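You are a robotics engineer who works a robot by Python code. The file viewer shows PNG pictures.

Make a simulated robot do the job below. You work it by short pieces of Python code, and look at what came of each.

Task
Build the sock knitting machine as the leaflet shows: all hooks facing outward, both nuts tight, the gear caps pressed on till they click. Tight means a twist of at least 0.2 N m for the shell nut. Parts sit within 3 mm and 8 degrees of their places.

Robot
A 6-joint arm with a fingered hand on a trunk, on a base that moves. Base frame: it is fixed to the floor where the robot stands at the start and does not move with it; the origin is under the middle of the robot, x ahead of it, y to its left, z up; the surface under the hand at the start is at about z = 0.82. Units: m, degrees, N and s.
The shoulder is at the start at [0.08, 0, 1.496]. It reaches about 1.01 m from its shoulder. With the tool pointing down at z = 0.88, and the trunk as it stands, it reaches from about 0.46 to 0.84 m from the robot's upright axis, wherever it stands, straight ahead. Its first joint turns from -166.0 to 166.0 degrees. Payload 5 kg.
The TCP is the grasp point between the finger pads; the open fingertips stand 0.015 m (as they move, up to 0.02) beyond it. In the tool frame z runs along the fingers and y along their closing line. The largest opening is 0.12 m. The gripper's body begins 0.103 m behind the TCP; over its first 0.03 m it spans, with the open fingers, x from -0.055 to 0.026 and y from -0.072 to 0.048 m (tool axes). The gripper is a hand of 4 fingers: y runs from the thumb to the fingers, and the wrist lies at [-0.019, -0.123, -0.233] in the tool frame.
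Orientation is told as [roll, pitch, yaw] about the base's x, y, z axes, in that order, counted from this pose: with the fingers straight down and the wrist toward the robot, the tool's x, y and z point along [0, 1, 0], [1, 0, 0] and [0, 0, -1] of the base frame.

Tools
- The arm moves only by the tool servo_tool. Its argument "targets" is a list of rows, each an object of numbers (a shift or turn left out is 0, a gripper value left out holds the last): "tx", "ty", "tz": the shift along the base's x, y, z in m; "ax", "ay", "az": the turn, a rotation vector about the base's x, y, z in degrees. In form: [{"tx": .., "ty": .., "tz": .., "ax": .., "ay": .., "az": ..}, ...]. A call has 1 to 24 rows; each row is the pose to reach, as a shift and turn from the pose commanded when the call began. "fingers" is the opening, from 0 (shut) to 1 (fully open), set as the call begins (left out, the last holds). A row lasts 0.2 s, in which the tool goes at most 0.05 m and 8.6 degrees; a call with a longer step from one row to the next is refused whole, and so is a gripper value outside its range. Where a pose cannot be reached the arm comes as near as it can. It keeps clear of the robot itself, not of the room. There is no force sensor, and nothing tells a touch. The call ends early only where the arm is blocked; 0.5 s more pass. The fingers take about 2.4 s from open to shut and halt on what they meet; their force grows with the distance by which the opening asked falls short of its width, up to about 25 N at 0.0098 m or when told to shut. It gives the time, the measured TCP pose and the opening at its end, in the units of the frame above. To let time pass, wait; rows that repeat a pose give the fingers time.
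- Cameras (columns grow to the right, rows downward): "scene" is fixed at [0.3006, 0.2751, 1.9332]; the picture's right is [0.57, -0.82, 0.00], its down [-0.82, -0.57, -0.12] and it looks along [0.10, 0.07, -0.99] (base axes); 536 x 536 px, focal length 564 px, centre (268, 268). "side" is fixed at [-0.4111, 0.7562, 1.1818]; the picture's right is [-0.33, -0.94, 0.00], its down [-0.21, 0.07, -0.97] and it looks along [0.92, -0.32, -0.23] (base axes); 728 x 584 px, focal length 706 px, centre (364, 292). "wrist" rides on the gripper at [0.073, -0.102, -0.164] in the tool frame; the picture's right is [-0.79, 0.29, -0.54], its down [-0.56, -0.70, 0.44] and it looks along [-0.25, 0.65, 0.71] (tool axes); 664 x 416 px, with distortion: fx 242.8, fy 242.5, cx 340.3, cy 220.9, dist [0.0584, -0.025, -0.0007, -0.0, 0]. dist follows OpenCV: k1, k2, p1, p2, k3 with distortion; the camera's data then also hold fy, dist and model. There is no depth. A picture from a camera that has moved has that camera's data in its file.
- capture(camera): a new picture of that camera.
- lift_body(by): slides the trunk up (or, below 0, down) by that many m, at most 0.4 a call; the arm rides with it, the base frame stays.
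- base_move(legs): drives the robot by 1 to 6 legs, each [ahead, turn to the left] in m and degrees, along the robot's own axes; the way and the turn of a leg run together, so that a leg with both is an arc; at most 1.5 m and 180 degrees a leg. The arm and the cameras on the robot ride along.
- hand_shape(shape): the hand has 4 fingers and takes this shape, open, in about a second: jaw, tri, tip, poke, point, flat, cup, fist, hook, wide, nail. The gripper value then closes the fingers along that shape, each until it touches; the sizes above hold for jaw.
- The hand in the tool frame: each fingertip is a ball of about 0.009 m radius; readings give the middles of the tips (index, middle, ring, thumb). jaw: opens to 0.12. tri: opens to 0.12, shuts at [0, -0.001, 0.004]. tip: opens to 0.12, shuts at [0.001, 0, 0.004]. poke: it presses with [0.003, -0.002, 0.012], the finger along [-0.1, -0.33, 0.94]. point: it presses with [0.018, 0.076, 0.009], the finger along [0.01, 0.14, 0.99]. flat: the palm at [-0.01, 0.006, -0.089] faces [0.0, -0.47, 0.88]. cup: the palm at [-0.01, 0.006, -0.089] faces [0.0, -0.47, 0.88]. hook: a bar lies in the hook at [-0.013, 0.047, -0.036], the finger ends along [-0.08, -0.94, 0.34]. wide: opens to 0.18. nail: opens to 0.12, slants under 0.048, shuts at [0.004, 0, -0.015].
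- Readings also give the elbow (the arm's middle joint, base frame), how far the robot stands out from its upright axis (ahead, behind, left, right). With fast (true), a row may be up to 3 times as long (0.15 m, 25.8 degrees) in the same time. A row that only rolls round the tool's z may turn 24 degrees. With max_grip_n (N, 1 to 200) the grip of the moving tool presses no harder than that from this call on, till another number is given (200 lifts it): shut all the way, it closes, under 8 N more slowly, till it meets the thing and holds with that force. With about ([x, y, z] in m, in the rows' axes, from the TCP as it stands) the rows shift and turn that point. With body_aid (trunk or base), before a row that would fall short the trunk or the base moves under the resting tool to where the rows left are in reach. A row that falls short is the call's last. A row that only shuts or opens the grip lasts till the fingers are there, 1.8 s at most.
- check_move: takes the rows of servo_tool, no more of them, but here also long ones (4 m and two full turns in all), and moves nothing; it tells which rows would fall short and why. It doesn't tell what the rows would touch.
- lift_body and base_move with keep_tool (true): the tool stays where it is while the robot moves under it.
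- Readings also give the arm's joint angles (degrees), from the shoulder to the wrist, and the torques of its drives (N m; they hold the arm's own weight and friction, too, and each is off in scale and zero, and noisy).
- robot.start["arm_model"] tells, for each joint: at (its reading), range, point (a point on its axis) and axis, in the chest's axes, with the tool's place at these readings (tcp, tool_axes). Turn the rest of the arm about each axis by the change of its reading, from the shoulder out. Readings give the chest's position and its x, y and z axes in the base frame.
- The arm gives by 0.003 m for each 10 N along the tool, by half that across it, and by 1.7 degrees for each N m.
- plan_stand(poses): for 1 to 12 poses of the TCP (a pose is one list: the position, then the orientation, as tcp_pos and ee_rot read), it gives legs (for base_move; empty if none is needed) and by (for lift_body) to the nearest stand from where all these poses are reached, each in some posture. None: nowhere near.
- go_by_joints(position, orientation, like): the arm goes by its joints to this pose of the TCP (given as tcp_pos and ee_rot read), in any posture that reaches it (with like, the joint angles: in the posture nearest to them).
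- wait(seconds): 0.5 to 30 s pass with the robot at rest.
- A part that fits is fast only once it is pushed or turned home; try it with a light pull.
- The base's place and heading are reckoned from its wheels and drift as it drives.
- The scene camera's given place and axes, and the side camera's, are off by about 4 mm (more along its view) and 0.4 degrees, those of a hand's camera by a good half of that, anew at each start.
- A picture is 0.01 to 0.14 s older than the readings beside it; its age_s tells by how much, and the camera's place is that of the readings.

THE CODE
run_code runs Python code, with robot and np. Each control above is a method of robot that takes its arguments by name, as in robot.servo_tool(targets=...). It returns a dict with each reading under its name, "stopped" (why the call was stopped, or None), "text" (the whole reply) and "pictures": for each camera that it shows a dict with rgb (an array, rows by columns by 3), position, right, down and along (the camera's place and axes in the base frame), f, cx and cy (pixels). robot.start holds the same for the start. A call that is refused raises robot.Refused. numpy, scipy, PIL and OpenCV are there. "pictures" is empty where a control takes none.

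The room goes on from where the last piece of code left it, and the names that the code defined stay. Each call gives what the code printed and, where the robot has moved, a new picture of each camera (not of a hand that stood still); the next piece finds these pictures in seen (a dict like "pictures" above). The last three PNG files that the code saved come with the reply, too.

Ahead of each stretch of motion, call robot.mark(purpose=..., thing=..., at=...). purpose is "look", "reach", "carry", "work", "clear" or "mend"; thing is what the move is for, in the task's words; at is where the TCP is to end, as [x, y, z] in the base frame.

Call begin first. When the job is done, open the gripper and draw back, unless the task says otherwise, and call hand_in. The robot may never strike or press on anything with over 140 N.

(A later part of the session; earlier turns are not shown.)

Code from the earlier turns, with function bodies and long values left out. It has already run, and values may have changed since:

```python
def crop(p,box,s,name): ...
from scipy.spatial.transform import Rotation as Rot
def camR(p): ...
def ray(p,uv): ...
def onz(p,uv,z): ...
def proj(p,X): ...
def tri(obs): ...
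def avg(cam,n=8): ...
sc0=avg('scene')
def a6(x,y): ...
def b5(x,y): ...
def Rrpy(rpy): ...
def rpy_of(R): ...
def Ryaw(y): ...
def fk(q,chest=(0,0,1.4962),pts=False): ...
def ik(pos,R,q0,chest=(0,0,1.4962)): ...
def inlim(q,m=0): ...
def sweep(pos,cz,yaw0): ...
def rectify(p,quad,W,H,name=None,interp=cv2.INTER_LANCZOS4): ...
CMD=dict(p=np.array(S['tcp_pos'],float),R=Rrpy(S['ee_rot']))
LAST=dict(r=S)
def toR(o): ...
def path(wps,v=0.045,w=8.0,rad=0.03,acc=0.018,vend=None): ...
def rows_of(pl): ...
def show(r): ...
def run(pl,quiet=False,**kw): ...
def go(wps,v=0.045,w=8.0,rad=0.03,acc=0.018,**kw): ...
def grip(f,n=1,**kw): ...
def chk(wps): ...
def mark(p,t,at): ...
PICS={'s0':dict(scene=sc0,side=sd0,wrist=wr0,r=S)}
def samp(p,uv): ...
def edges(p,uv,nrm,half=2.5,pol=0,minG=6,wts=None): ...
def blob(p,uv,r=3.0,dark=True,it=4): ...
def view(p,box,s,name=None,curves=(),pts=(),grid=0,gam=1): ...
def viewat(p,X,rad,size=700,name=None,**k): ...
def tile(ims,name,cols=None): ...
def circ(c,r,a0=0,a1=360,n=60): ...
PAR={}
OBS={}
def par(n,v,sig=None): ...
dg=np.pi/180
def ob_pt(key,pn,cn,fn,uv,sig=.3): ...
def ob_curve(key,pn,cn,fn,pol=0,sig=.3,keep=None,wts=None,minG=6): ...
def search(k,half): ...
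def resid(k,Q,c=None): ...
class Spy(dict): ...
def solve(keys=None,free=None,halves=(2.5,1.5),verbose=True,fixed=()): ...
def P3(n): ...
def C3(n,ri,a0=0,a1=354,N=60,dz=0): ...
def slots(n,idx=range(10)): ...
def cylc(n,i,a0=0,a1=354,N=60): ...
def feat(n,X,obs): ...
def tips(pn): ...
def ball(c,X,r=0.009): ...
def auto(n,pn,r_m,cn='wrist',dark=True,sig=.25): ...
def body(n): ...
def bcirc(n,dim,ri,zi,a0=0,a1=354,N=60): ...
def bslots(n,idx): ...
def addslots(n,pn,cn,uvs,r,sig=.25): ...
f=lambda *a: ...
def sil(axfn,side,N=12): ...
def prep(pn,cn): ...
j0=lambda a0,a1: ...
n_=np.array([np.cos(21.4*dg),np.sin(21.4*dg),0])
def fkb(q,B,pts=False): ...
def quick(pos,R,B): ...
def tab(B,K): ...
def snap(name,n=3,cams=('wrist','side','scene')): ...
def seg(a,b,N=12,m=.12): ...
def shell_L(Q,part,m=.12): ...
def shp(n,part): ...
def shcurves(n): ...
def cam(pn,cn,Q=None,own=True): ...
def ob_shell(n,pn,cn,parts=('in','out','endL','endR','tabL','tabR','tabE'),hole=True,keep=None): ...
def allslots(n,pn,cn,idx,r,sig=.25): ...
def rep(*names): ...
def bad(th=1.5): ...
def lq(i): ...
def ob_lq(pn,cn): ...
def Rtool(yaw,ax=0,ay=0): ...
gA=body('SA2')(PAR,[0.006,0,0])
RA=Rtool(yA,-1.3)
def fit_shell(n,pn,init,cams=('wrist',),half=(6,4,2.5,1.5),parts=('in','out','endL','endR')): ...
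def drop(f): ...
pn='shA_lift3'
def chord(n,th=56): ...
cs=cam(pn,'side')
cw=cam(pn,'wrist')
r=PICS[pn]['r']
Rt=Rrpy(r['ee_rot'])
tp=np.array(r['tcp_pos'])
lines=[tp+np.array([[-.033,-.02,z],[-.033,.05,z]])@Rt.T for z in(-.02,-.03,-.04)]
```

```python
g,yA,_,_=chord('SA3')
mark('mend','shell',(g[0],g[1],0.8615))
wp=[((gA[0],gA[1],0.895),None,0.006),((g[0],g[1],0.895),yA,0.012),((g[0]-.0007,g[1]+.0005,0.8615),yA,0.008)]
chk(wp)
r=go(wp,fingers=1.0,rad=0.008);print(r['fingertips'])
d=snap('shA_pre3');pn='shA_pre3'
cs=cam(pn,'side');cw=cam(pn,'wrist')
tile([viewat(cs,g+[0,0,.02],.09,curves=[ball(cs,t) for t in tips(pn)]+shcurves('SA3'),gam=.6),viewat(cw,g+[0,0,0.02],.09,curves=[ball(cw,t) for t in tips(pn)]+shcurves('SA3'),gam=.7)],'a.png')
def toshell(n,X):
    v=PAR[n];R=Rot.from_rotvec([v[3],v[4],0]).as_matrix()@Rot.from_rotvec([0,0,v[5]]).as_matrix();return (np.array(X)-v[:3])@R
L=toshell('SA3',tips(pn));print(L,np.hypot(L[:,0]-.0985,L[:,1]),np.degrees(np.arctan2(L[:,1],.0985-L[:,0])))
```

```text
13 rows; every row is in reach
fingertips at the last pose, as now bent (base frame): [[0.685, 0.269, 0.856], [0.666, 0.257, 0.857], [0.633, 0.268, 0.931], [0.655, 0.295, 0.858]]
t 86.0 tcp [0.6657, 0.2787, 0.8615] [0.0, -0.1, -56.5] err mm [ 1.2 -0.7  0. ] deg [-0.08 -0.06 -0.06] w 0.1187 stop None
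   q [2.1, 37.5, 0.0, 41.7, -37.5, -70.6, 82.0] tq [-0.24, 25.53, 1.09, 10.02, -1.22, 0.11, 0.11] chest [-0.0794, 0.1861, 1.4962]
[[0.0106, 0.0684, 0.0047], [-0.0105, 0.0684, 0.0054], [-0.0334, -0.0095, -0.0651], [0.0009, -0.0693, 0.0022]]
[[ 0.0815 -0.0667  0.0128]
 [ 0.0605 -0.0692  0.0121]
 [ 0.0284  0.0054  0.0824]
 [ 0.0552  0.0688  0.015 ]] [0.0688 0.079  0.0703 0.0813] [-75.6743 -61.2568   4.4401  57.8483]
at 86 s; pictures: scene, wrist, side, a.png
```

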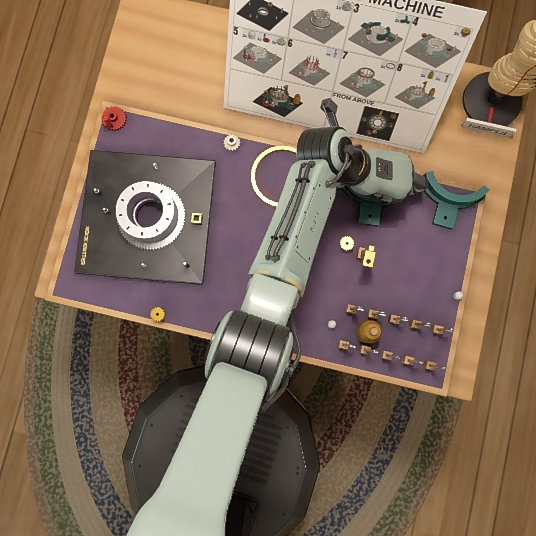

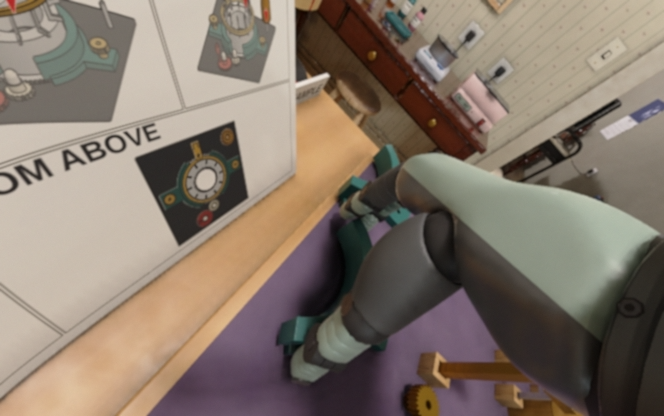

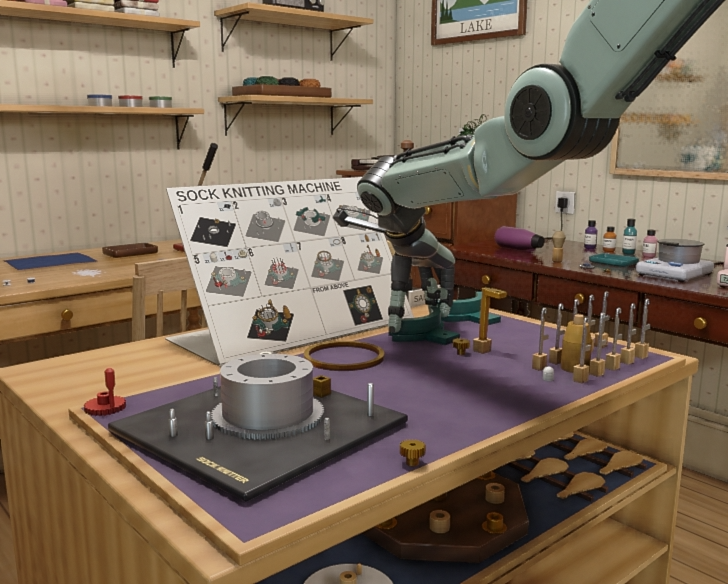

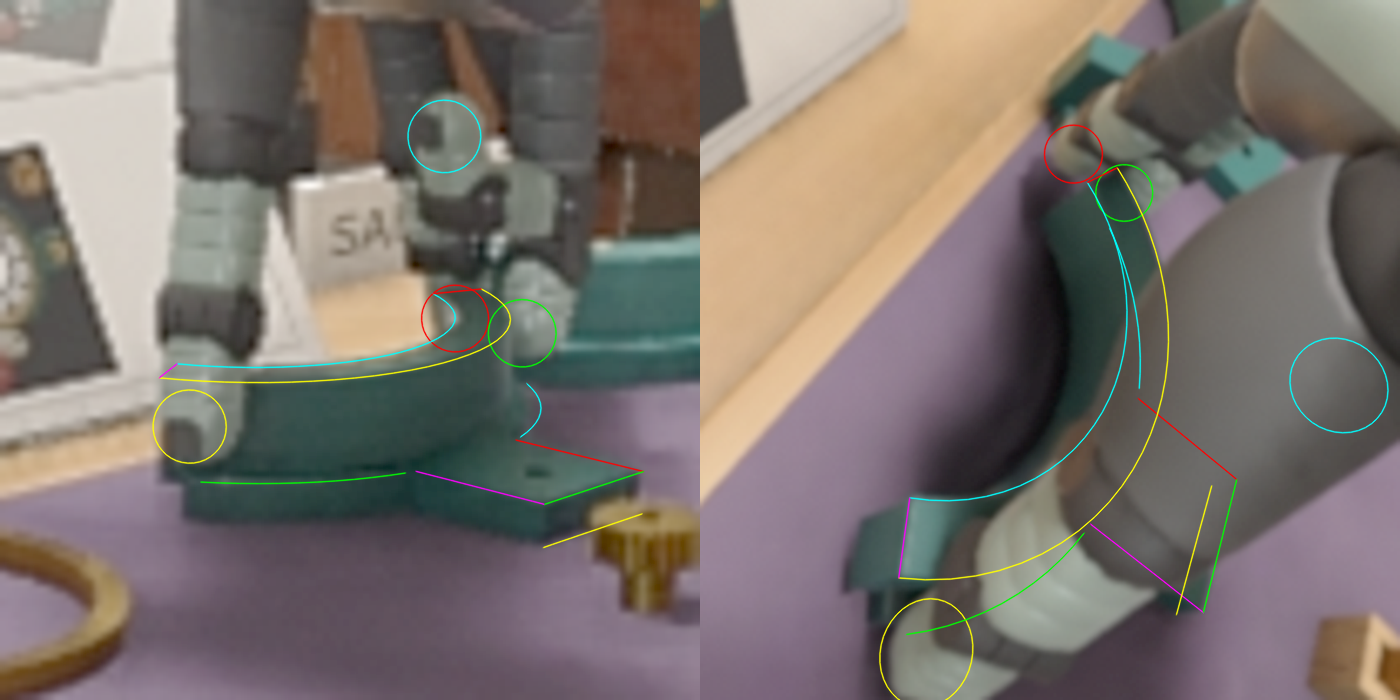

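```python
r=grip(0.7,max_grip_n=25);print(r['fingertips'])
mark('carry','shell',(0.329,0.581,0.872))
r=go([(CMD['p']+[0,0,.013],None,0.003)]);print(r['fingertips'])
d=snap('shA_lift4');pn='shA_lift4'
dp=np.array(r['tcp_pos'])-PICS['shA_pre3']['r']['tcp_pos']
cs=cam(pn,'side');cw=cam(pn,'wrist');c2=[c+dp for c in shcurves('SA3')]
tile([viewat(cs,g+[0,0,.02],.09,curves=c2,gam=.6),viewat(cw,g+[0,0,0.03],.09,curves=c2,gam=.7)],'a.png')
```

```text
t 86.9 tcp [0.6633, 0.279, 0.8638] [0.1, -0.1, -56.4] err mm [-1.2 -0.4  2.3] deg [-0.03 -0.14  0.04] w 0.1085 stop None
   q [2.1, 37.4, 0.0, 42.1, -37.3, -70.6, 81.8] tq [-0.18, 24.97, 0.95, 10.25, -1.1, 0.45, 0.26] chest [-0.0804, 0.186, 1.4955]
[[0.0122, 0.0583, 0.0065], [-0.0118, 0.0623, 0.0052], [-0.0324, -0.0094, -0.068], [-0.0018, -0.0591, 0.0047]]
t 88.4 tcp [0.6647, 0.28, 0.8737] [0.1, 0.0, -56.5] err mm [ 0.2  0.6 -0.8] deg [ 0.06 -0.08 -0.06] w 0.0459 stop None
   q [2.0, 36.6, 0.0, 45.5, -36.8, -72.8, 80.2] tq [0.15, 26.68, 0.45, 10.34, -1.64, 0.22, 0.2] chest [-0.0793, 0.1867, 1.4953]
[[0.0124, 0.0339, 0.0048], [-0.0119, 0.0335, 0.0049], [-0.0336, -0.0079, -0.0688], [0.0003, -0.0333, 0.0035]]
at 89 s; pictures: scene, wrist, side, a.png
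```

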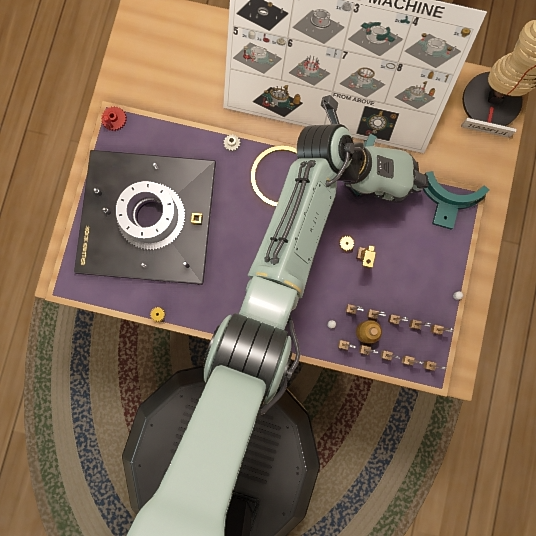

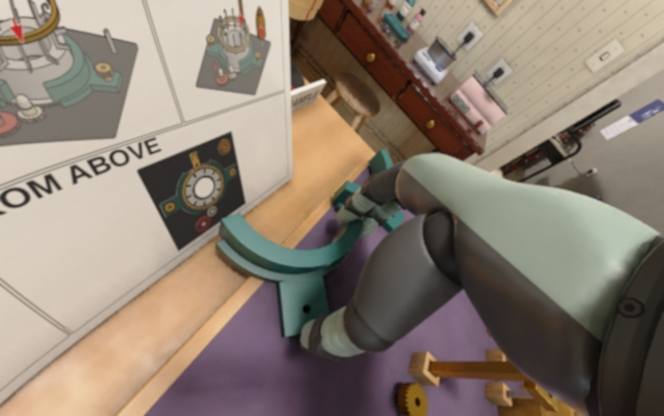

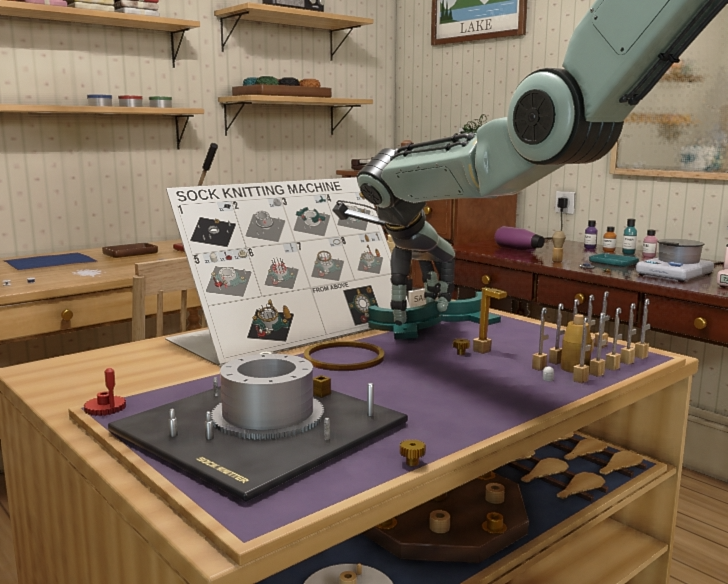

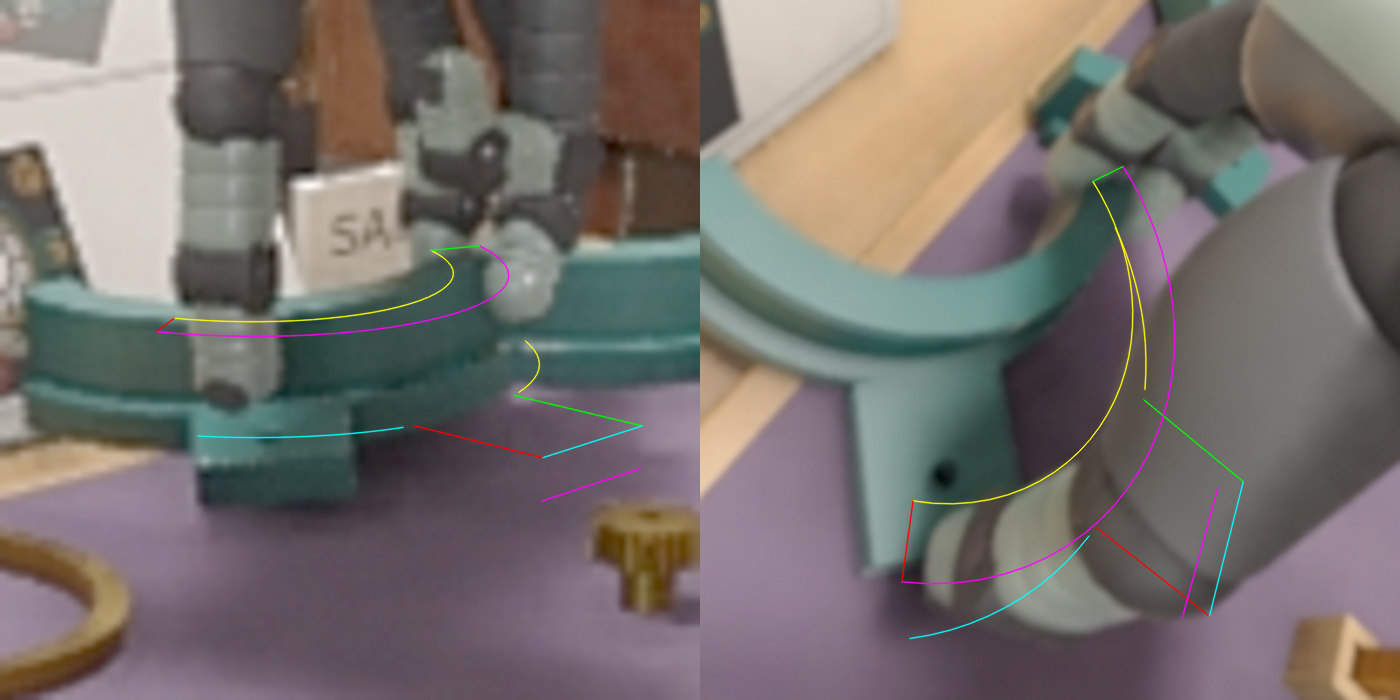

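```python
d=snap('shA_out');pn='shA_out';prep(pn,'wrist')
ob_lq(pn,'wrist');print(auto('nutA',pn,.004))
SD=solve(lambda k:k[1]==pn,free=['w_'+pn],halves=(2.5,1.2),verbose=2)
view(d['wrist'],(200,170,420,360),6,'a.png',grid=10,gam=.7)
view(d['side'],(355,280,505,360),9,'b.png',grid=10,gam=.7)
df=np.abs(d['side']['f32']-PICS['shA_pre3']['side']['f32']).mean(2);df2=np.abs(d['scene']['f32']-sc0['f32']).mean(2)
tile([np.clip(x*5,0,255).astype(np.uint8)[...,None].repeat(3,2) for x in(df,df2)],'c.png')
```

```text
[0.39 0.19]
w_shA_out [0.06 0.27 0.37] [-0.005 -0.053 -0.001] sd [0.3 0.2 0.1] [0.06 0.07 0.04]
rms {'lq0 shA_out wrist': (0.06, 16), 'lq1 shA_out wrist': (0.07, 16), 'lq2 shA_out wrist': (0.12, 15), 'lq3 shA_out wrist': (0.03, 16), 'nutA shA_out wrist': (0.13, 2)}
at 89 s; pictures: a.png, b.png, c.png
```

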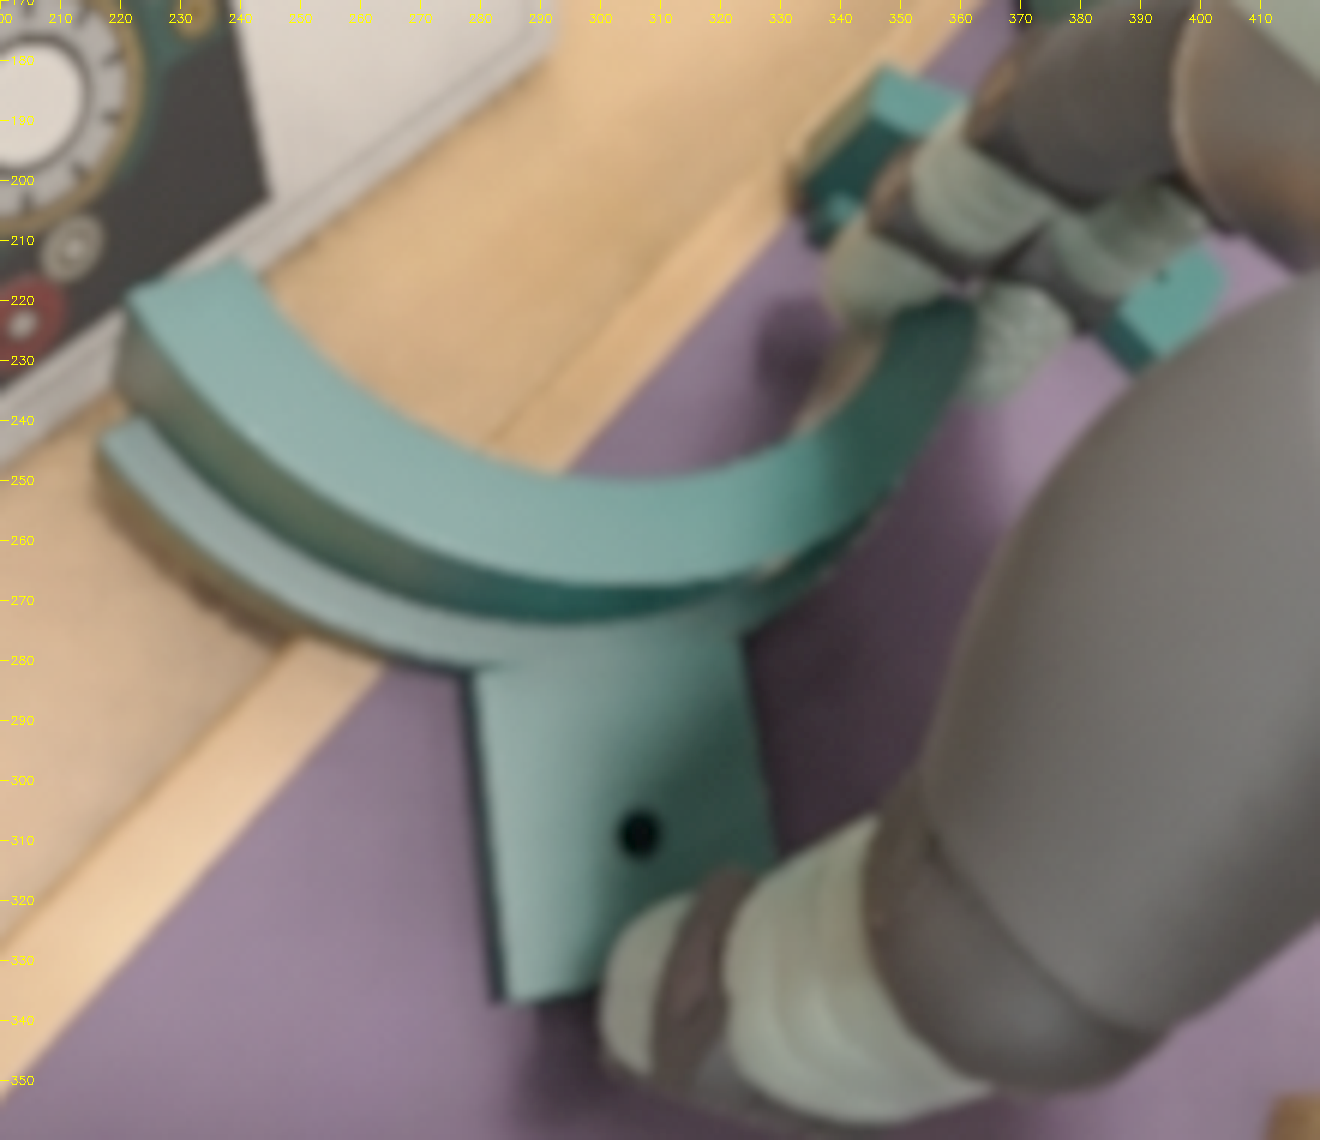

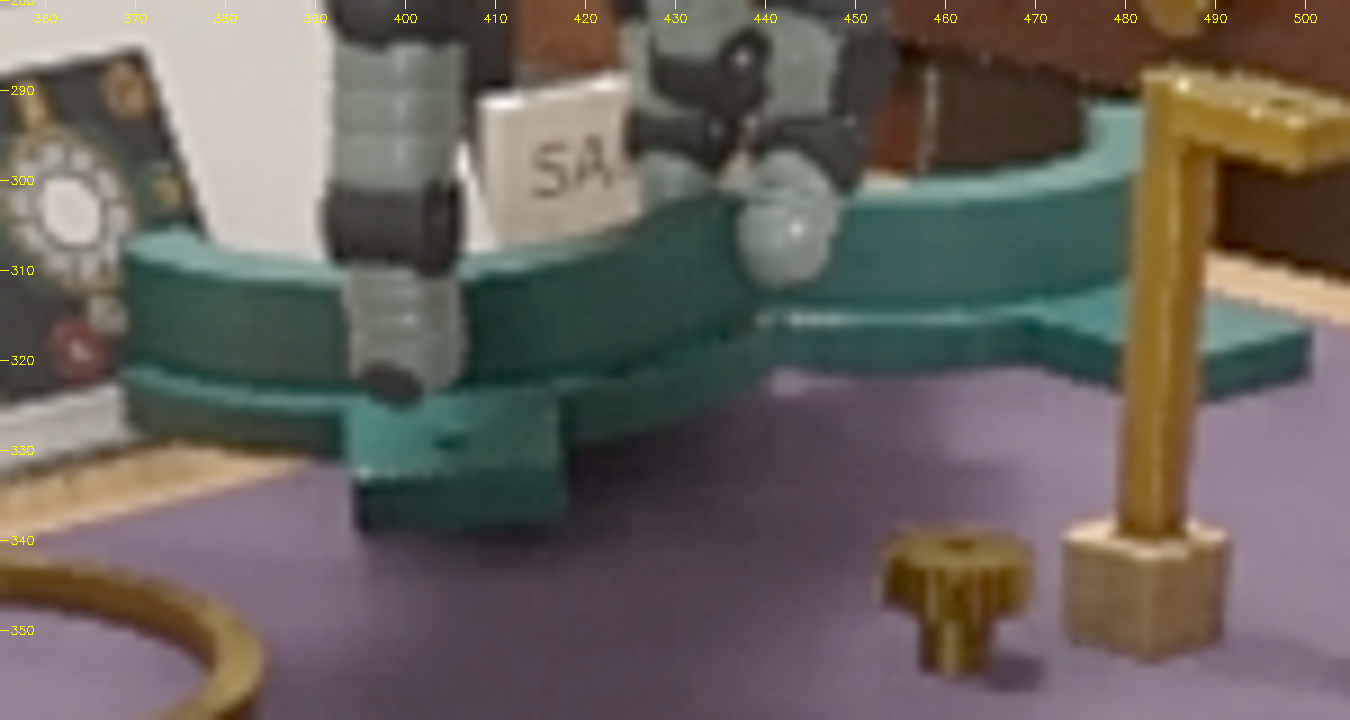

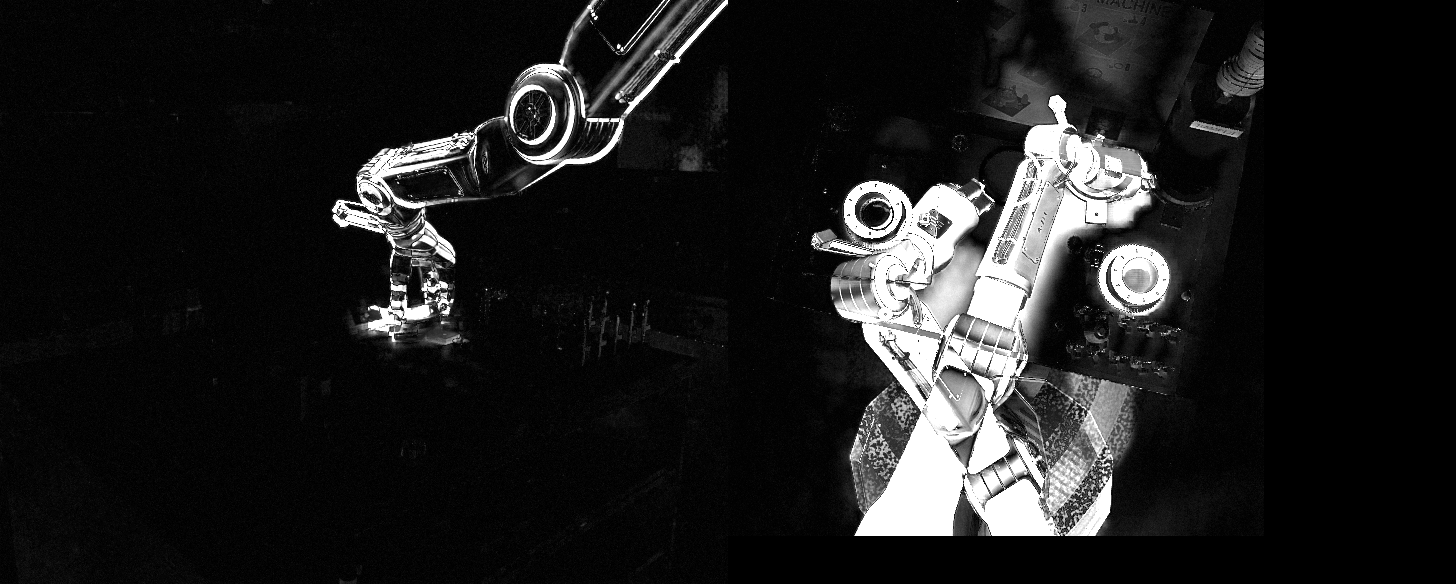

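```python
n='SA4';par(n,[0.66,0.31,0.848,0,-.1,-15*dg],[.1,.1,.1,.5,.5,1])
def cornf(n,idx): return lambda Q,c=None:shp(n,'corn')(Q)[idx]
ob_pt(n+'c',pn,'wrist',cornf(n,[0,2,3]),[(284.5,336.5),(221.3,219.5),(238.8,213)],1)
ob_pt(n+'hole',pn,'wrist',shp(n,'hole'),blob(d['wrist'],(306.6,308.8),7),.25)
ob_pt(n+'hole',pn,'side',shp(n,'hole'),blob(d['side'],(405,328.8),3.2),.3)
ob_pt(n+'c',pn,'side',cornf(n,[0,1]),[(394.5,332.7),(417.7,331.3)],1)
solve(lambda k:k[0].startswith(n),free=[n],halves=(0,0),verbose=0)
ob_shell(n,pn,'wrist',('in','out','endL','tabL','tabR'),hole=False)
SD=solve(lambda k:k[0].startswith(n),free=[n],halves=(3,2,1.2),verbose=2);print(PAR[n][3:]/dg)
T=body(n);D=.0985
for nm,L in dict(tabL=[-.0173,.02,-.01],tabR=[-.0173,-.02,-.01],footL=[D-.0755*np.cos(63*dg),.0755*np.sin(63*dg),-.01],footR=[D-.0755*np.cos(63*dg),-.0755*np.sin(63*dg),-.01],footL40=[D-.0755*np.cos(40*dg),.0755*np.sin(40*dg),-.01],wallmid=[.036,0,.024]).items():
    X=T(PAR,L);print(nm,X,round(X@n_,4))
cs=cam(pn,'side');cw=cam(pn,'wrist');X=T(PAR,[.03,0,.01])
print('rim',[ (round(onz(cw,u,0.8345)@n_,4)) for u in[(265,281),(294,248),(247,279)]])
tile([viewat(cs,X,.09,curves=shcurves(n),gam=.6),viewat(cw,X,.09,curves=shcurves(n),gam=.7),view(sc0,(450,100,530,150),8),view(d['scene'],(450,100,530,150),8)],'a.png',2)
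```

```text
SA4 [ 0.6517  0.3059  0.8471 -0.1082  0.0071 -0.3714] sd [ 0.14  0.25  0.43  6.88 10.81  4.84]
rms {'SA4c shA_out wrist': (0.87, 6), 'SA4hole shA_out wrist': (0.34, 2), 'SA4hole shA_out side': (0.77, 2), 'SA4c shA_out side': (0.66, 4), 'SA4in shA_out wrist': (0.32, 29), 'SA4out shA_out wrist': (0.32, 25), 'SA4endL shA_out wrist': (0.4, 2), 'SA4tabL shA_out wrist': (0.13, 12), 'SA4tabR shA_out wrist': (0.21, 9)}
[ -6.2023   0.4088 -21.2794]
tabL [0.6427 0.3296 0.8345] 0.7187
tabR [0.6282 0.2926 0.8386] 0.6917
footL [0.7358 0.344  0.8323] 0.8106
footR [0.6871 0.2194 0.8462] 0.7197
footL40 [0.7071 0.3351 0.8334] 0.7806
wallmid [0.6854 0.2955 0.8721] 0.746
rim [np.float64(0.7587), np.float64(0.7593), np.float64(0.7707)]
at 89 s; pictures: a.png
```

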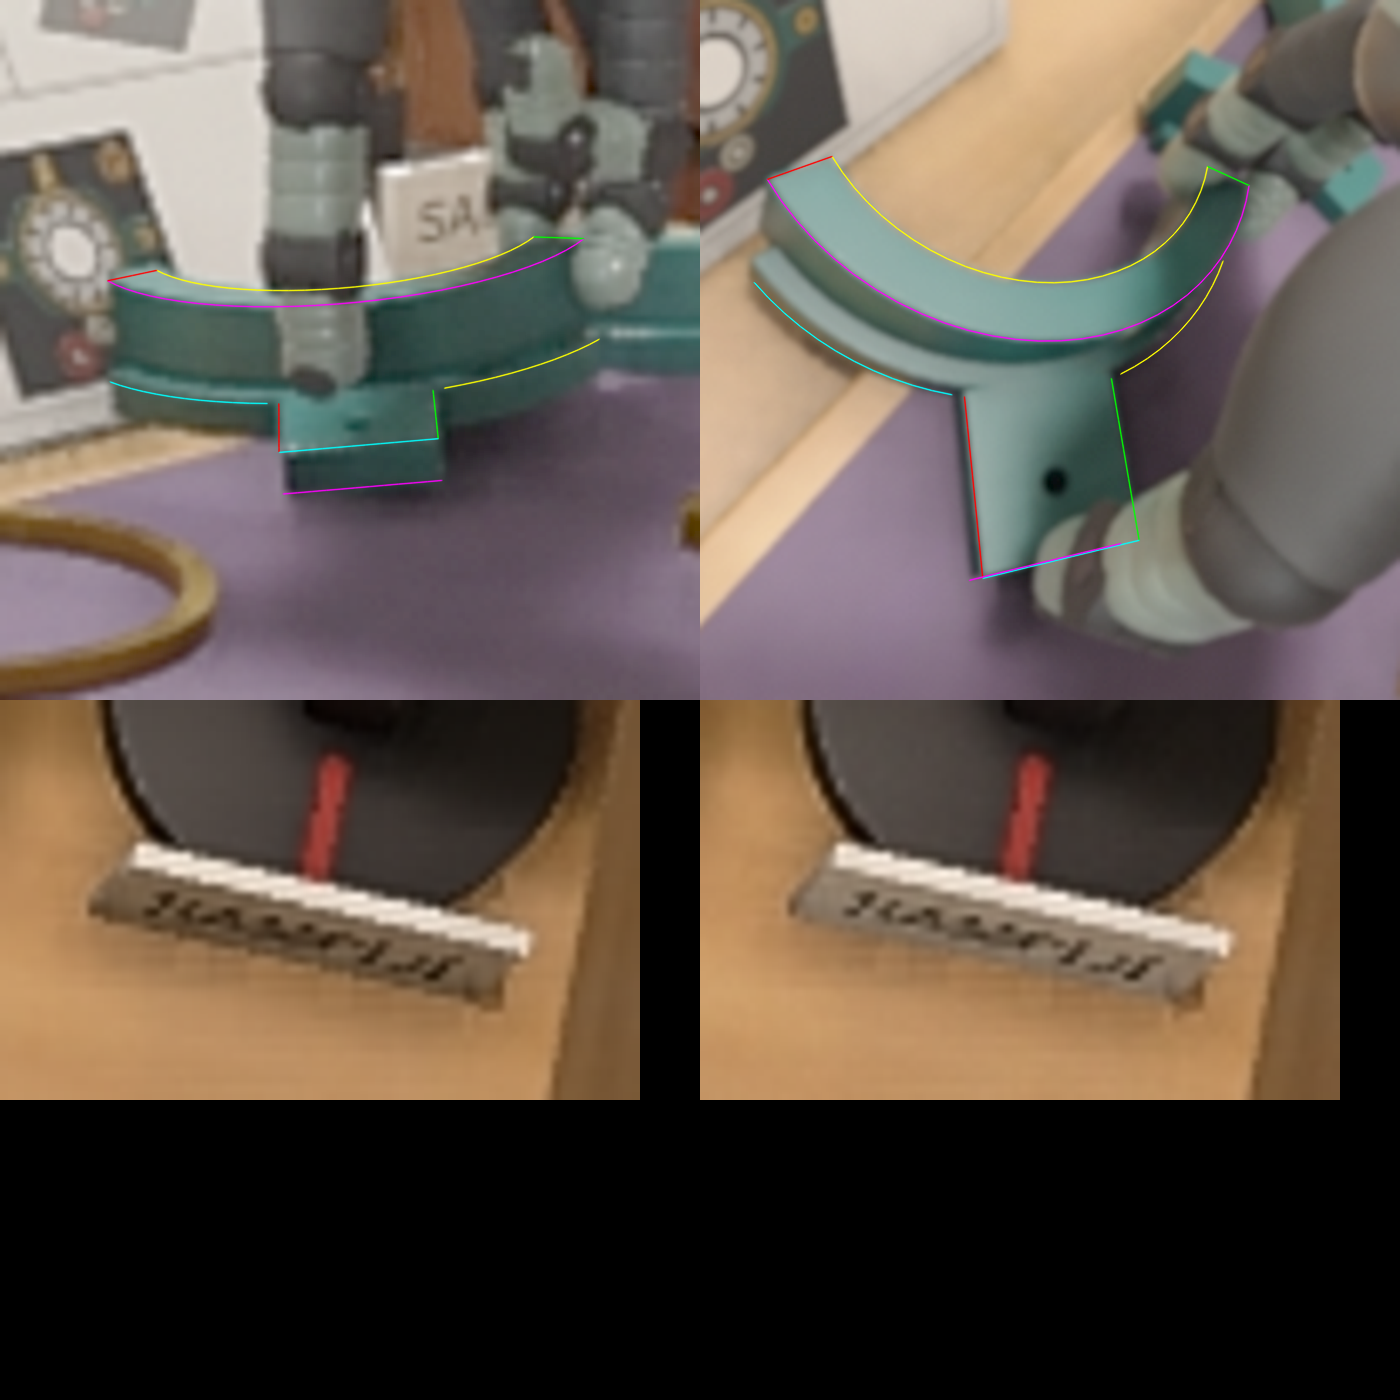

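```python
r=robot.wait(seconds=0.5);LAST['r']=r;show(r);print(r['fingertips'])
tp=np.array(r['tcp_pos'])+np.array(r['fingertips'])@Rrpy(r['ee_rot']).T
L=toshell('SA4',tp);print(L,np.hypot(L[:,0]-.0985,L[:,1]),np.degrees(np.arctan2(L[:,1],.0985-L[:,0])))
print(toshell('SB',tp))
print('SB left end',body('SB')(PAR,shell_L(PAR,'corn'))[2:4])
```

```text
t 89.6 tcp [0.6649, 0.2768, 0.8742] [0.0, -0.1, -56.5] err mm [ 0.4 -2.6 -0.3] deg [-0.08 -0.06 -0.06] w 0.0868 stop None
   q [2.1, 36.6, 0.0, 45.5, -36.8, -72.9, 80.2] tq [-1.63, 25.8, 0.42, 10.49, -1.22, 0.31, 0.23] chest [-0.0793, 0.1865, 1.4953]
[[0.0111, 0.0549, 0.005], [-0.0117, 0.0538, 0.0049], [-0.033, -0.0074, -0.0653], [0.0006, -0.0518, 0.0042]]
[[ 0.0748 -0.0469  0.015 ]
 [ 0.0607 -0.0648  0.0137]
 [ 0.0007 -0.0543  0.0873]
 [-0.0183  0.0056  0.0241]] [0.0525 0.075  0.1119 0.1169] [-63.1645 -59.757  -29.0271   2.7336]
[[ 0.0479  0.0991  0.0252]
 [ 0.0256  0.0945  0.0253]
 [-0.0103  0.1486  0.0954]
 [ 0.0112  0.1998  0.0258]]
SB left end [[0.7372 0.2109 0.8676]
 [0.747  0.2005 0.8676]]
at 90 s; pictures: scene, wrist, side
```

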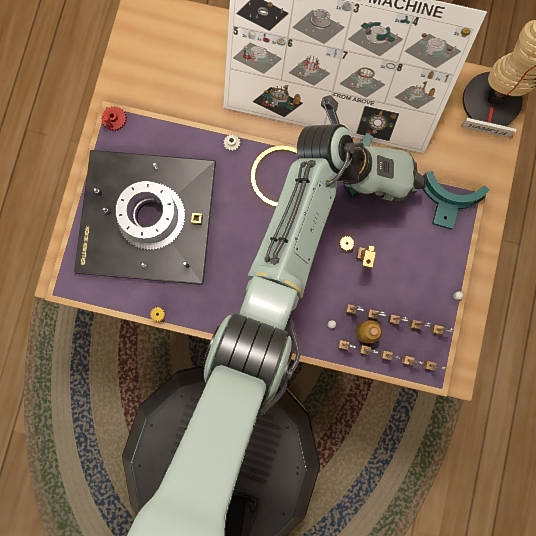

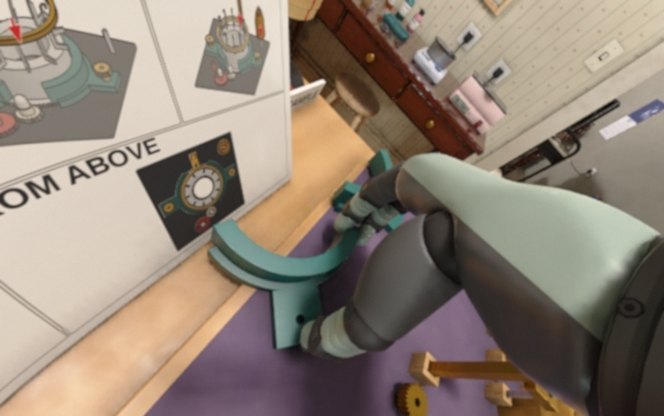

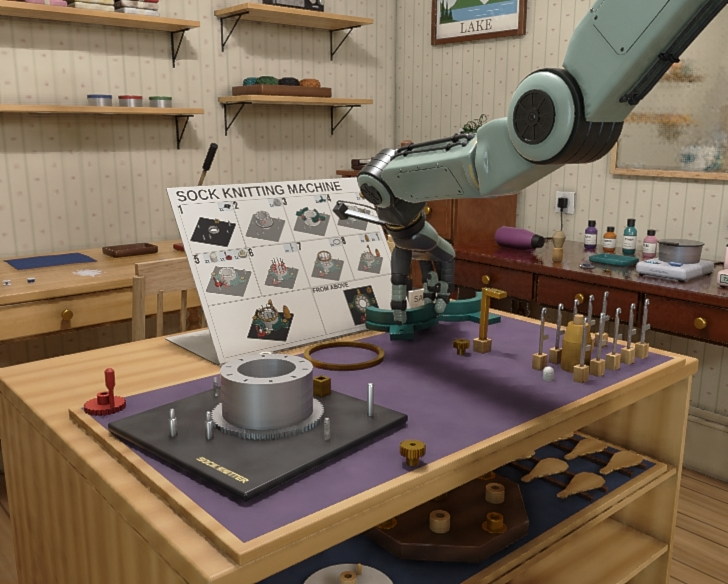

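```python
mark('mend','shell',(0.6645,0.2794,0.862))
r=go([(CMD['p']-[0,0,.0125],None,0.004)])
r=go([(CMD['p']+Ryaw(yA)[:,1]*0.006,None,0.0015)],fingers=1.0);print(r['fingertips'])
d=snap('shA_free');pn='shA_free'
tile([view(d['wrist'],(190,150,430,380),3,gam=.7),view(d['side'],(350,260,510,360),5,gam=.7)],'a.png')
```

```text
t 91.1 tcp [0.6651, 0.2794, 0.8641] [0.1, -0.3, -56.5] err mm [0.6 0.  2.1] deg [-0.19 -0.25 -0.06] w 0.0835 stop None
   q [2.0, 37.7, 0.0, 41.5, -37.6, -70.5, 82.3] tq [-1.58, 23.47, 0.9, 8.97, -0.66, 0.22, 0.13] chest [-0.08, 0.1861, 1.4961]
t 92.5 tcp [0.6676, 0.2742, 0.8622] [0.0, -0.1, -56.6] err mm [-0.3 -0.2  0.2] deg [-0.08 -0.06 -0.16] w 0.1168 stop None
   q [2.5, 38.1, 0.0, 40.5, -37.5, -69.8, 82.0] tq [-0.78, 25.01, 1.24, 10.0, -1.29, 0.1, 0.17] chest [-0.0778, 0.1857, 1.4964]
[[0.011, 0.0682, 0.0032], [-0.0112, 0.0703, 0.0051], [-0.033, -0.0074, -0.0653], [-0.0004, -0.07, 0.0016]]
at 93 s; pictures: scene, wrist, side, a.png
```

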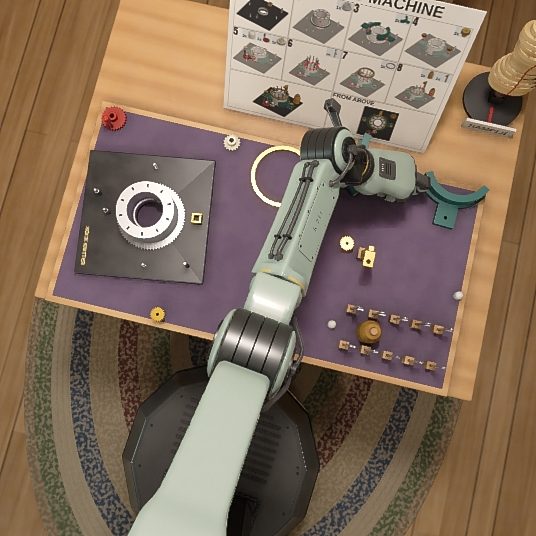

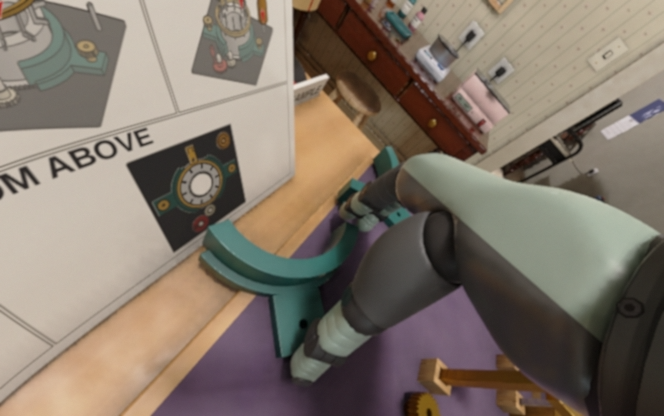

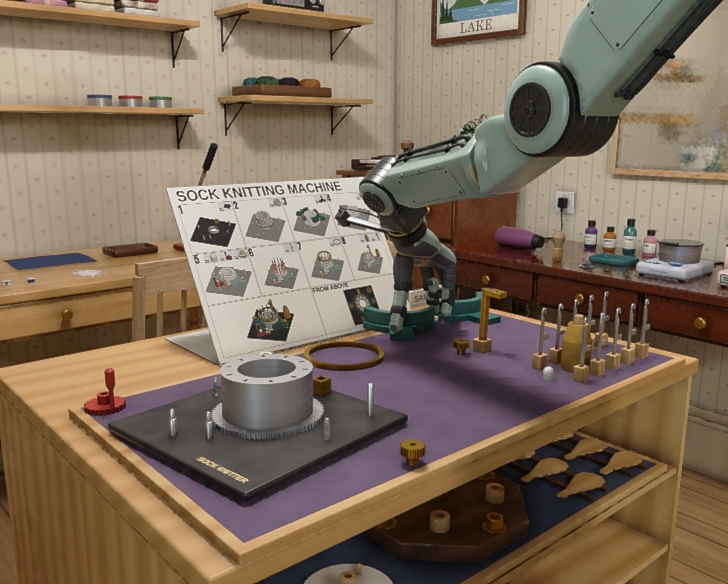

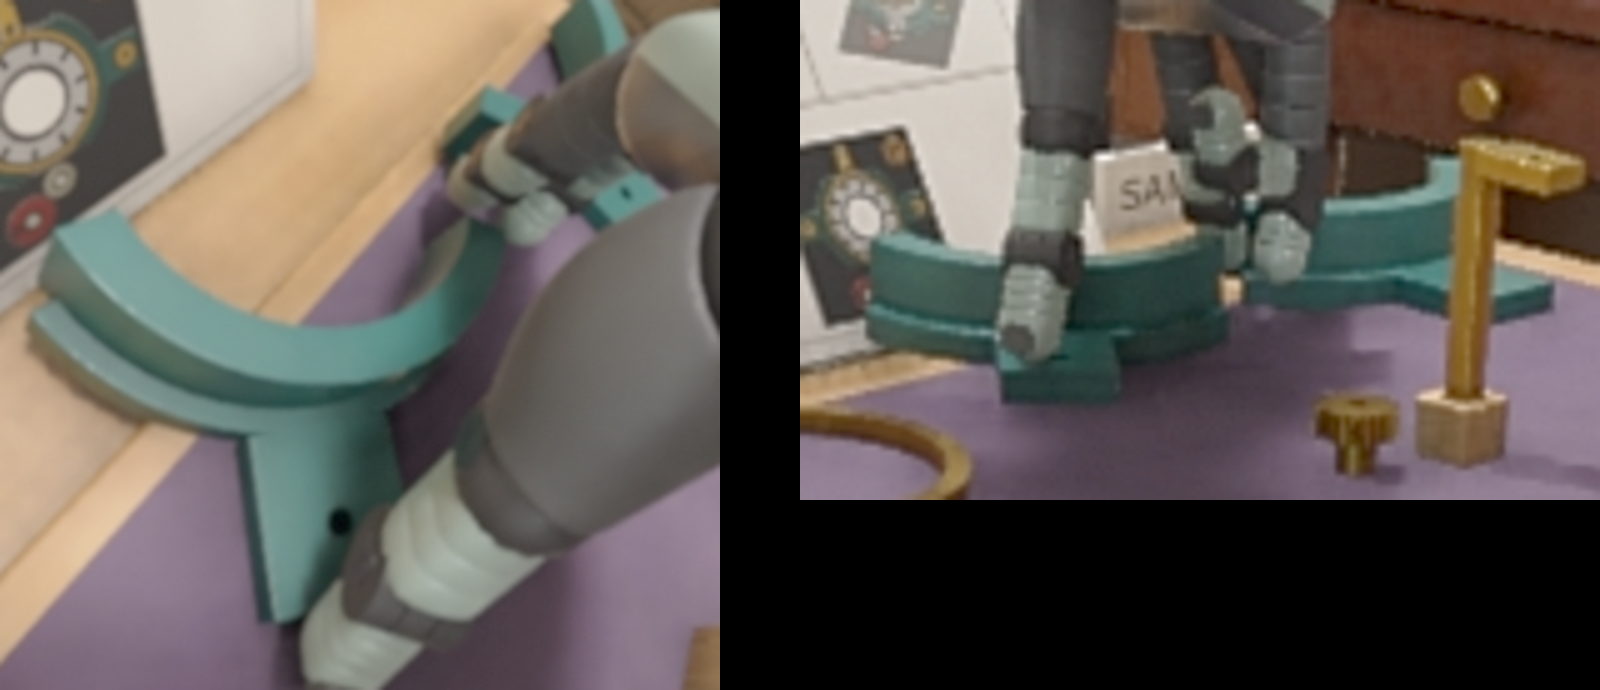

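```python
pn='shA_free';prep(pn,'wrist');ob_lq(pn,'wrist');print(auto('nutA',pn,.004))
solve(lambda k:k[1]==pn,free=['w_'+pn],halves=(2.5,1.2),verbose=0)
n='SA5';par(n,[0.652,0.306,0.8442,0,0,-24*dg],[.1,.1,3e-4,1e-4,1e-4,1])
ob_pt(n+'c',pn,'wrist',cornf(n,[2,3]),[(190+56/3,150+230/3),(190+116/3,150+210/3)],1)
ob_pt(n+'hole',pn,'wrist',shp(n,'hole'),blob(d['wrist'],(190+341/3,150+523/3),7),.25)
solve(lambda k:k[0].startswith(n),free=[n],halves=(0,0),verbose=0)
ob_shell(n,pn,'wrist',('in','out','endL','tabL'),hole=False)
solve(lambda k:k[0].startswith(n),free=[n],halves=(3,2,1.2),verbose=0)
PAR['shd'][7]=.0755;PAR['shd'][8]=.010
ob_curve(n+'foot',pn,'wrist',shp(n,'footL'),sig=.4);ob_curve('SAfoot','cyl_hover','wrist',shp('SA','footL'),sig=.4);ob_curve('SAfoot','shA_pre','wrist',shp('SA','footL'),sig=.4)
SD=solve(lambda k:k[0][:2] in('SA','SB') and k[0][:3]!='SA4',free=[n,'shd','SA','SB'],halves=(2,1.2),verbose=0);rep(n,'shd','SB');print(PAR[n][5]/dg)
def nook(n,ax=-5.8):
    D,hw,xe,ri,ro,h,al,rf,th=PAR['shd']
    ty=hw+.010;tb=np.array([D-np.sqrt((rf+.010)**2-ty**2),ty,0]);C=np.array([D-ro*np.cos(al),-ro*np.sin(al),0])
    y=(C-tb)/np.linalg.norm(C-tb);fm=C+y*.002;yaw=PAR[n][5]/dg+np.degrees(np.arctan2(y[1],y[0]));R=Rtool(yaw,ax)
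    mid=body(n)(PAR,(tb+fm)/2);mid[2]=0.8345+(.0095+.0185)/2
    return mid-R[:,2]*.004,R,yaw,np.linalg.norm(fm-tb)
hubp=PAR['hub'][:3];ang=np.arctan2(*(PAR['studF']-PAR['studN'])[[1,0]]);print(ang/dg,np.linalg.norm((PAR['studF']-PAR['studN'])[:2])/2,(PAR['studF']+PAR['studN'])/2,hubp)
par('TN',list(PAR['studN'][:2])+[.8545,0,0,ang]);par('TF',list(PAR['studF'][:2])+[.8545,0,0,ang+np.pi])
BASE=[-0.079,0.186,17.5]
for cz in(1.36,1.38,1.40,1.42):
    print(cz,[(k,quick(nook(k)[0]+[0,0,dz],nook(k)[1],BASE+[cz])[:3]) for k,dz in(('SA5',0),('SB',0),('TN',.01),('TN',.06),('TF',.01))])
print(nook('SA5'))
cw=cam(pn,'wrist');viewat(cw,body(n)(PAR,[.03,0,.01]),.09,900,'a.png',curves=shcurves(n),gam=.7)
```

```text
[0.46 1.07]
SA5 [ 0.6488  0.3139  0.8444  0.      0.     -0.3298] [0.1 0.1 0.2 0.1 0.1 1.5]
shd [0.0991 0.02   0.0171 0.0555 0.0698 0.0236 1.1469 0.0758 0.011 ] [0.1 0.  0.1 0.1 0.1 0.1 1.9 0.1 3. ]
SB [ 0.6916  0.1278  0.8439 -0.     -0.      0.3332] [0.1 0.1 0.1 0.1 0.1 1.2]
-18.894863641348287
30.097921564314248 0.09858347203917248 [0.361  0.6011 0.8703] [0.3615 0.6016 0.8602]
1.36 [('SA5', (np.float64(0.737), 88, np.float64(1.14))), ('SB', (np.float64(0.684), 61, np.float64(1.06))), ('TN', (np.float64(0.529), 108, np.float64(0.97))), ('TN', (np.float64(0.504), 113, np.float64(0.98))), ('TF', (np.float64(0.711), 104, np.float64(1.1)))]
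1.38 [('SA5', (np.float64(0.745), 84, np.float64(1.17))), ('SB', (np.float64(0.693), 58, np.float64(1.08))), ('TN', (np.float64(0.54), 105, np.float64(0.99))), ('TN', (np.float64(0.514), 111, np.float64(0.99))), ('TF', (np.float64(0.719), 101, np.float64(1.12)))]
1.4 [('SA5', (np.float64(0.753), None, None)), ('SB', (np.float64(0.702), 55, np.float64(1.1))), ('TN', (np.float64(0.551), 103, np.float64(1.01))), ('TN', (np.float64(0.524), 109, np.float64(1.01))), ('TF', (np.float64(0.728), 98, np.float64(1.14)))]
1.42 [('SA5', (np.float64(0.762), None, None)), ('SB', (np.float64(0.712), 52, np.float64(1.12))), ('TN', (np.float64(0.563), 101, np.float64(1.03))), ('TN', (np.float64(0.534), 107, np.float64(1.03))), ('TF', (np.float64(0.737), 94, np.float64(1.17)))]
(array([0.6855, 0.283 , 0.8525]), array([[ 0.9847,  0.1734,  0.0176],
       [ 0.1743, -0.9796, -0.0995],
       [ 0.    ,  0.1011, -0.9949]]), np.float64(-79.9609764780819), np.float64(0.10890512488579983))
at 93 s; pictures: a.png
```

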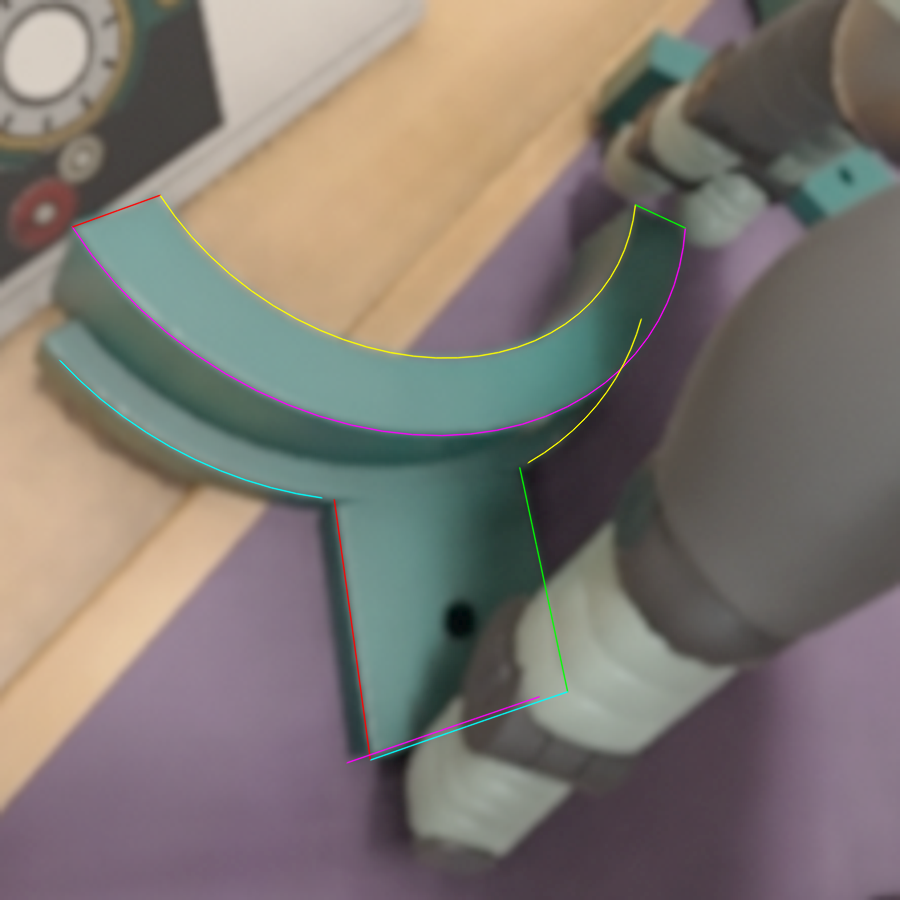

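```python
def nook(n,ax=-2.6,ix=0.001):
    D,hw,xe,ri,ro,h,al,rf,th=PAR['shd']
    ty=hw+.010;tb=np.array([D-np.sqrt((rf+.010)**2-ty**2),ty,0]);C=np.array([D-ro*np.cos(al),-ro*np.sin(al),0])
    y=(C-tb)/np.linalg.norm(C-tb);fm=C+y*.009;L=np.linalg.norm(fm-tb)
    yaw=PAR[n][5]/dg+np.degrees(np.arctan2(y[1],y[0])-ix/L);R=Rtool(yaw,ax)
    mid=body(n)(PAR,(tb+fm)/2);mid[2]=PAR[n][2]-.010+(.0097+.0127)/2
    return mid-R[:,2]*.004-R[:,0]*ix/2,R,yaw,L
def nookrep(n,tp):
    D,hw,xe,ri,ro,h,al,rf,th=PAR['shd'];L=toshell(n,tp);C=np.array([D-ro*np.cos(al),-ro*np.sin(al)]);y=L[0,:2]-L[3,:2];y/=np.linalg.norm(y);x=np.array([-y[1],y[0]])
    print('index from corner: along %.1f across %.1f height %.1f | thumb from tab side %.1f from foot %.1f height %.1f'%((L[0,:2]-C)@y*1e3,(L[0,:2]-C)@x*1e3,L[0,2]*1e3+10,(L[3,1]-hw)*1e3,(np.hypot(L[3,0]-D,L[3,1])-rf)*1e3,L[3,2]*1e3+10))
g,Rg,yg,L=nook('SA5')
mark('mend','shell',g)
r=go([(CMD['p']+[0,0,.04],None,0.012)])
r=robot.hand_shape(shape='tip');print(r['fingertips'])
r=robot.lift_body(by=-0.135,keep_tool=True);show(r)
wp=[(g+[0,0,.045],Rg,0.015),(g+[0,0,.012],Rg,0.01)]
chk(wp+[(g,Rg)])
r=go(wp,fingers=(L-.0195+.010)/.12,rad=.008);print(r['fingertips'])
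d=snap('shA_pre4');pn='shA_pre4';prep(pn,'wrist');ob_lq(pn,'wrist')
solve(lambda k:k[1]==pn,free=['w_'+pn],halves=(2.5,1.2),verbose=1)
nookrep('SA5',tips(pn))
cs=cam(pn,'side');cw=cam(pn,'wrist')
tile([viewat(cs,g+[0,0,.02],.09,curves=[ball(cs,t) for t in tips(pn)]+shcurves('SA5'),gam=.6),viewat(cw,g+[0,0,0.01],.09,curves=[ball(cw,t) for t in tips(pn)]+shcurves('SA5'),gam=.7)],'a.png')
```

```text
t 93.8 tcp [0.669, 0.2735, 0.9028] [0.1, -0.1, -56.6] err mm [ 1.1 -0.9  0.8] deg [-0.03 -0.14 -0.16] w 0.1167 stop None
   q [2.5, 35.8, 0.0, 51.7, -35.9, -76.8, 76.5] tq [0.27, 25.3, 0.93, 9.93, -1.27, 0.31, 0.2] chest [-0.0782, 0.1859, 1.4964]
[[0.0011, 0.0657, 0.0035], [-0.0121, -0.0041, -0.0542], [-0.033, -0.0074, -0.0653], [-0.0004, -0.07, 0.0016]]
t 97.5 tcp [0.6689, 0.2734, 0.9032] [0.1, -0.1, -56.5] err mm [ 1.  -1.   1.2] deg [-0.03 -0.14 -0.06] w 0.1154 stop None
   q [2.6, 36.7, 0.0, 73.0, -35.0, -94.9, 63.7] tq [-0.49, 25.53, 0.82, 9.83, -1.24, 0.68, 0.19] chest [-0.079, 0.1855, 1.3614]
10 rows; every row is in reach
fingertips at the last pose, as now bent (base frame): [[0.697, 0.214, 0.848], [0.674, 0.284, 0.905], [0.652, 0.285, 0.914], [0.675, 0.348, 0.844]]
t 99.8 tcp [0.6863, 0.2802, 0.8628] [0.1, -2.3, -80.4] err mm [0.6 0.9 1.2] deg [ 0.31 -0.05  0.06] w 0.1062 stop None
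   q [0.6, 50.1, 0.0, 39.7, -39.1, -94.3, 95.8] tq [-0.06, 28.17, 0.83, 9.66, -1.43, -0.21, 0.08] chest [-0.079, 0.1855, 1.3614]
[[0.0005, 0.0623, 0.0045], [-0.0107, -0.0045, -0.0552], [-0.0323, -0.0079, -0.0664], [-0.0001, -0.0636, 0.0033]]
w_shA_pre4 [-0.76 -0.13  0.01] [-0.02   0.006  0.084] sd [0.2 0.2 0.1] [0.06 0.07 0.06]
rms {}
index from corner: along 12.5 across 0.3 height 26.4 | thumb from tab side 16.0 from foot 14.6 height 22.5
at 100 s; pictures: scene, wrist, side, a.png
```

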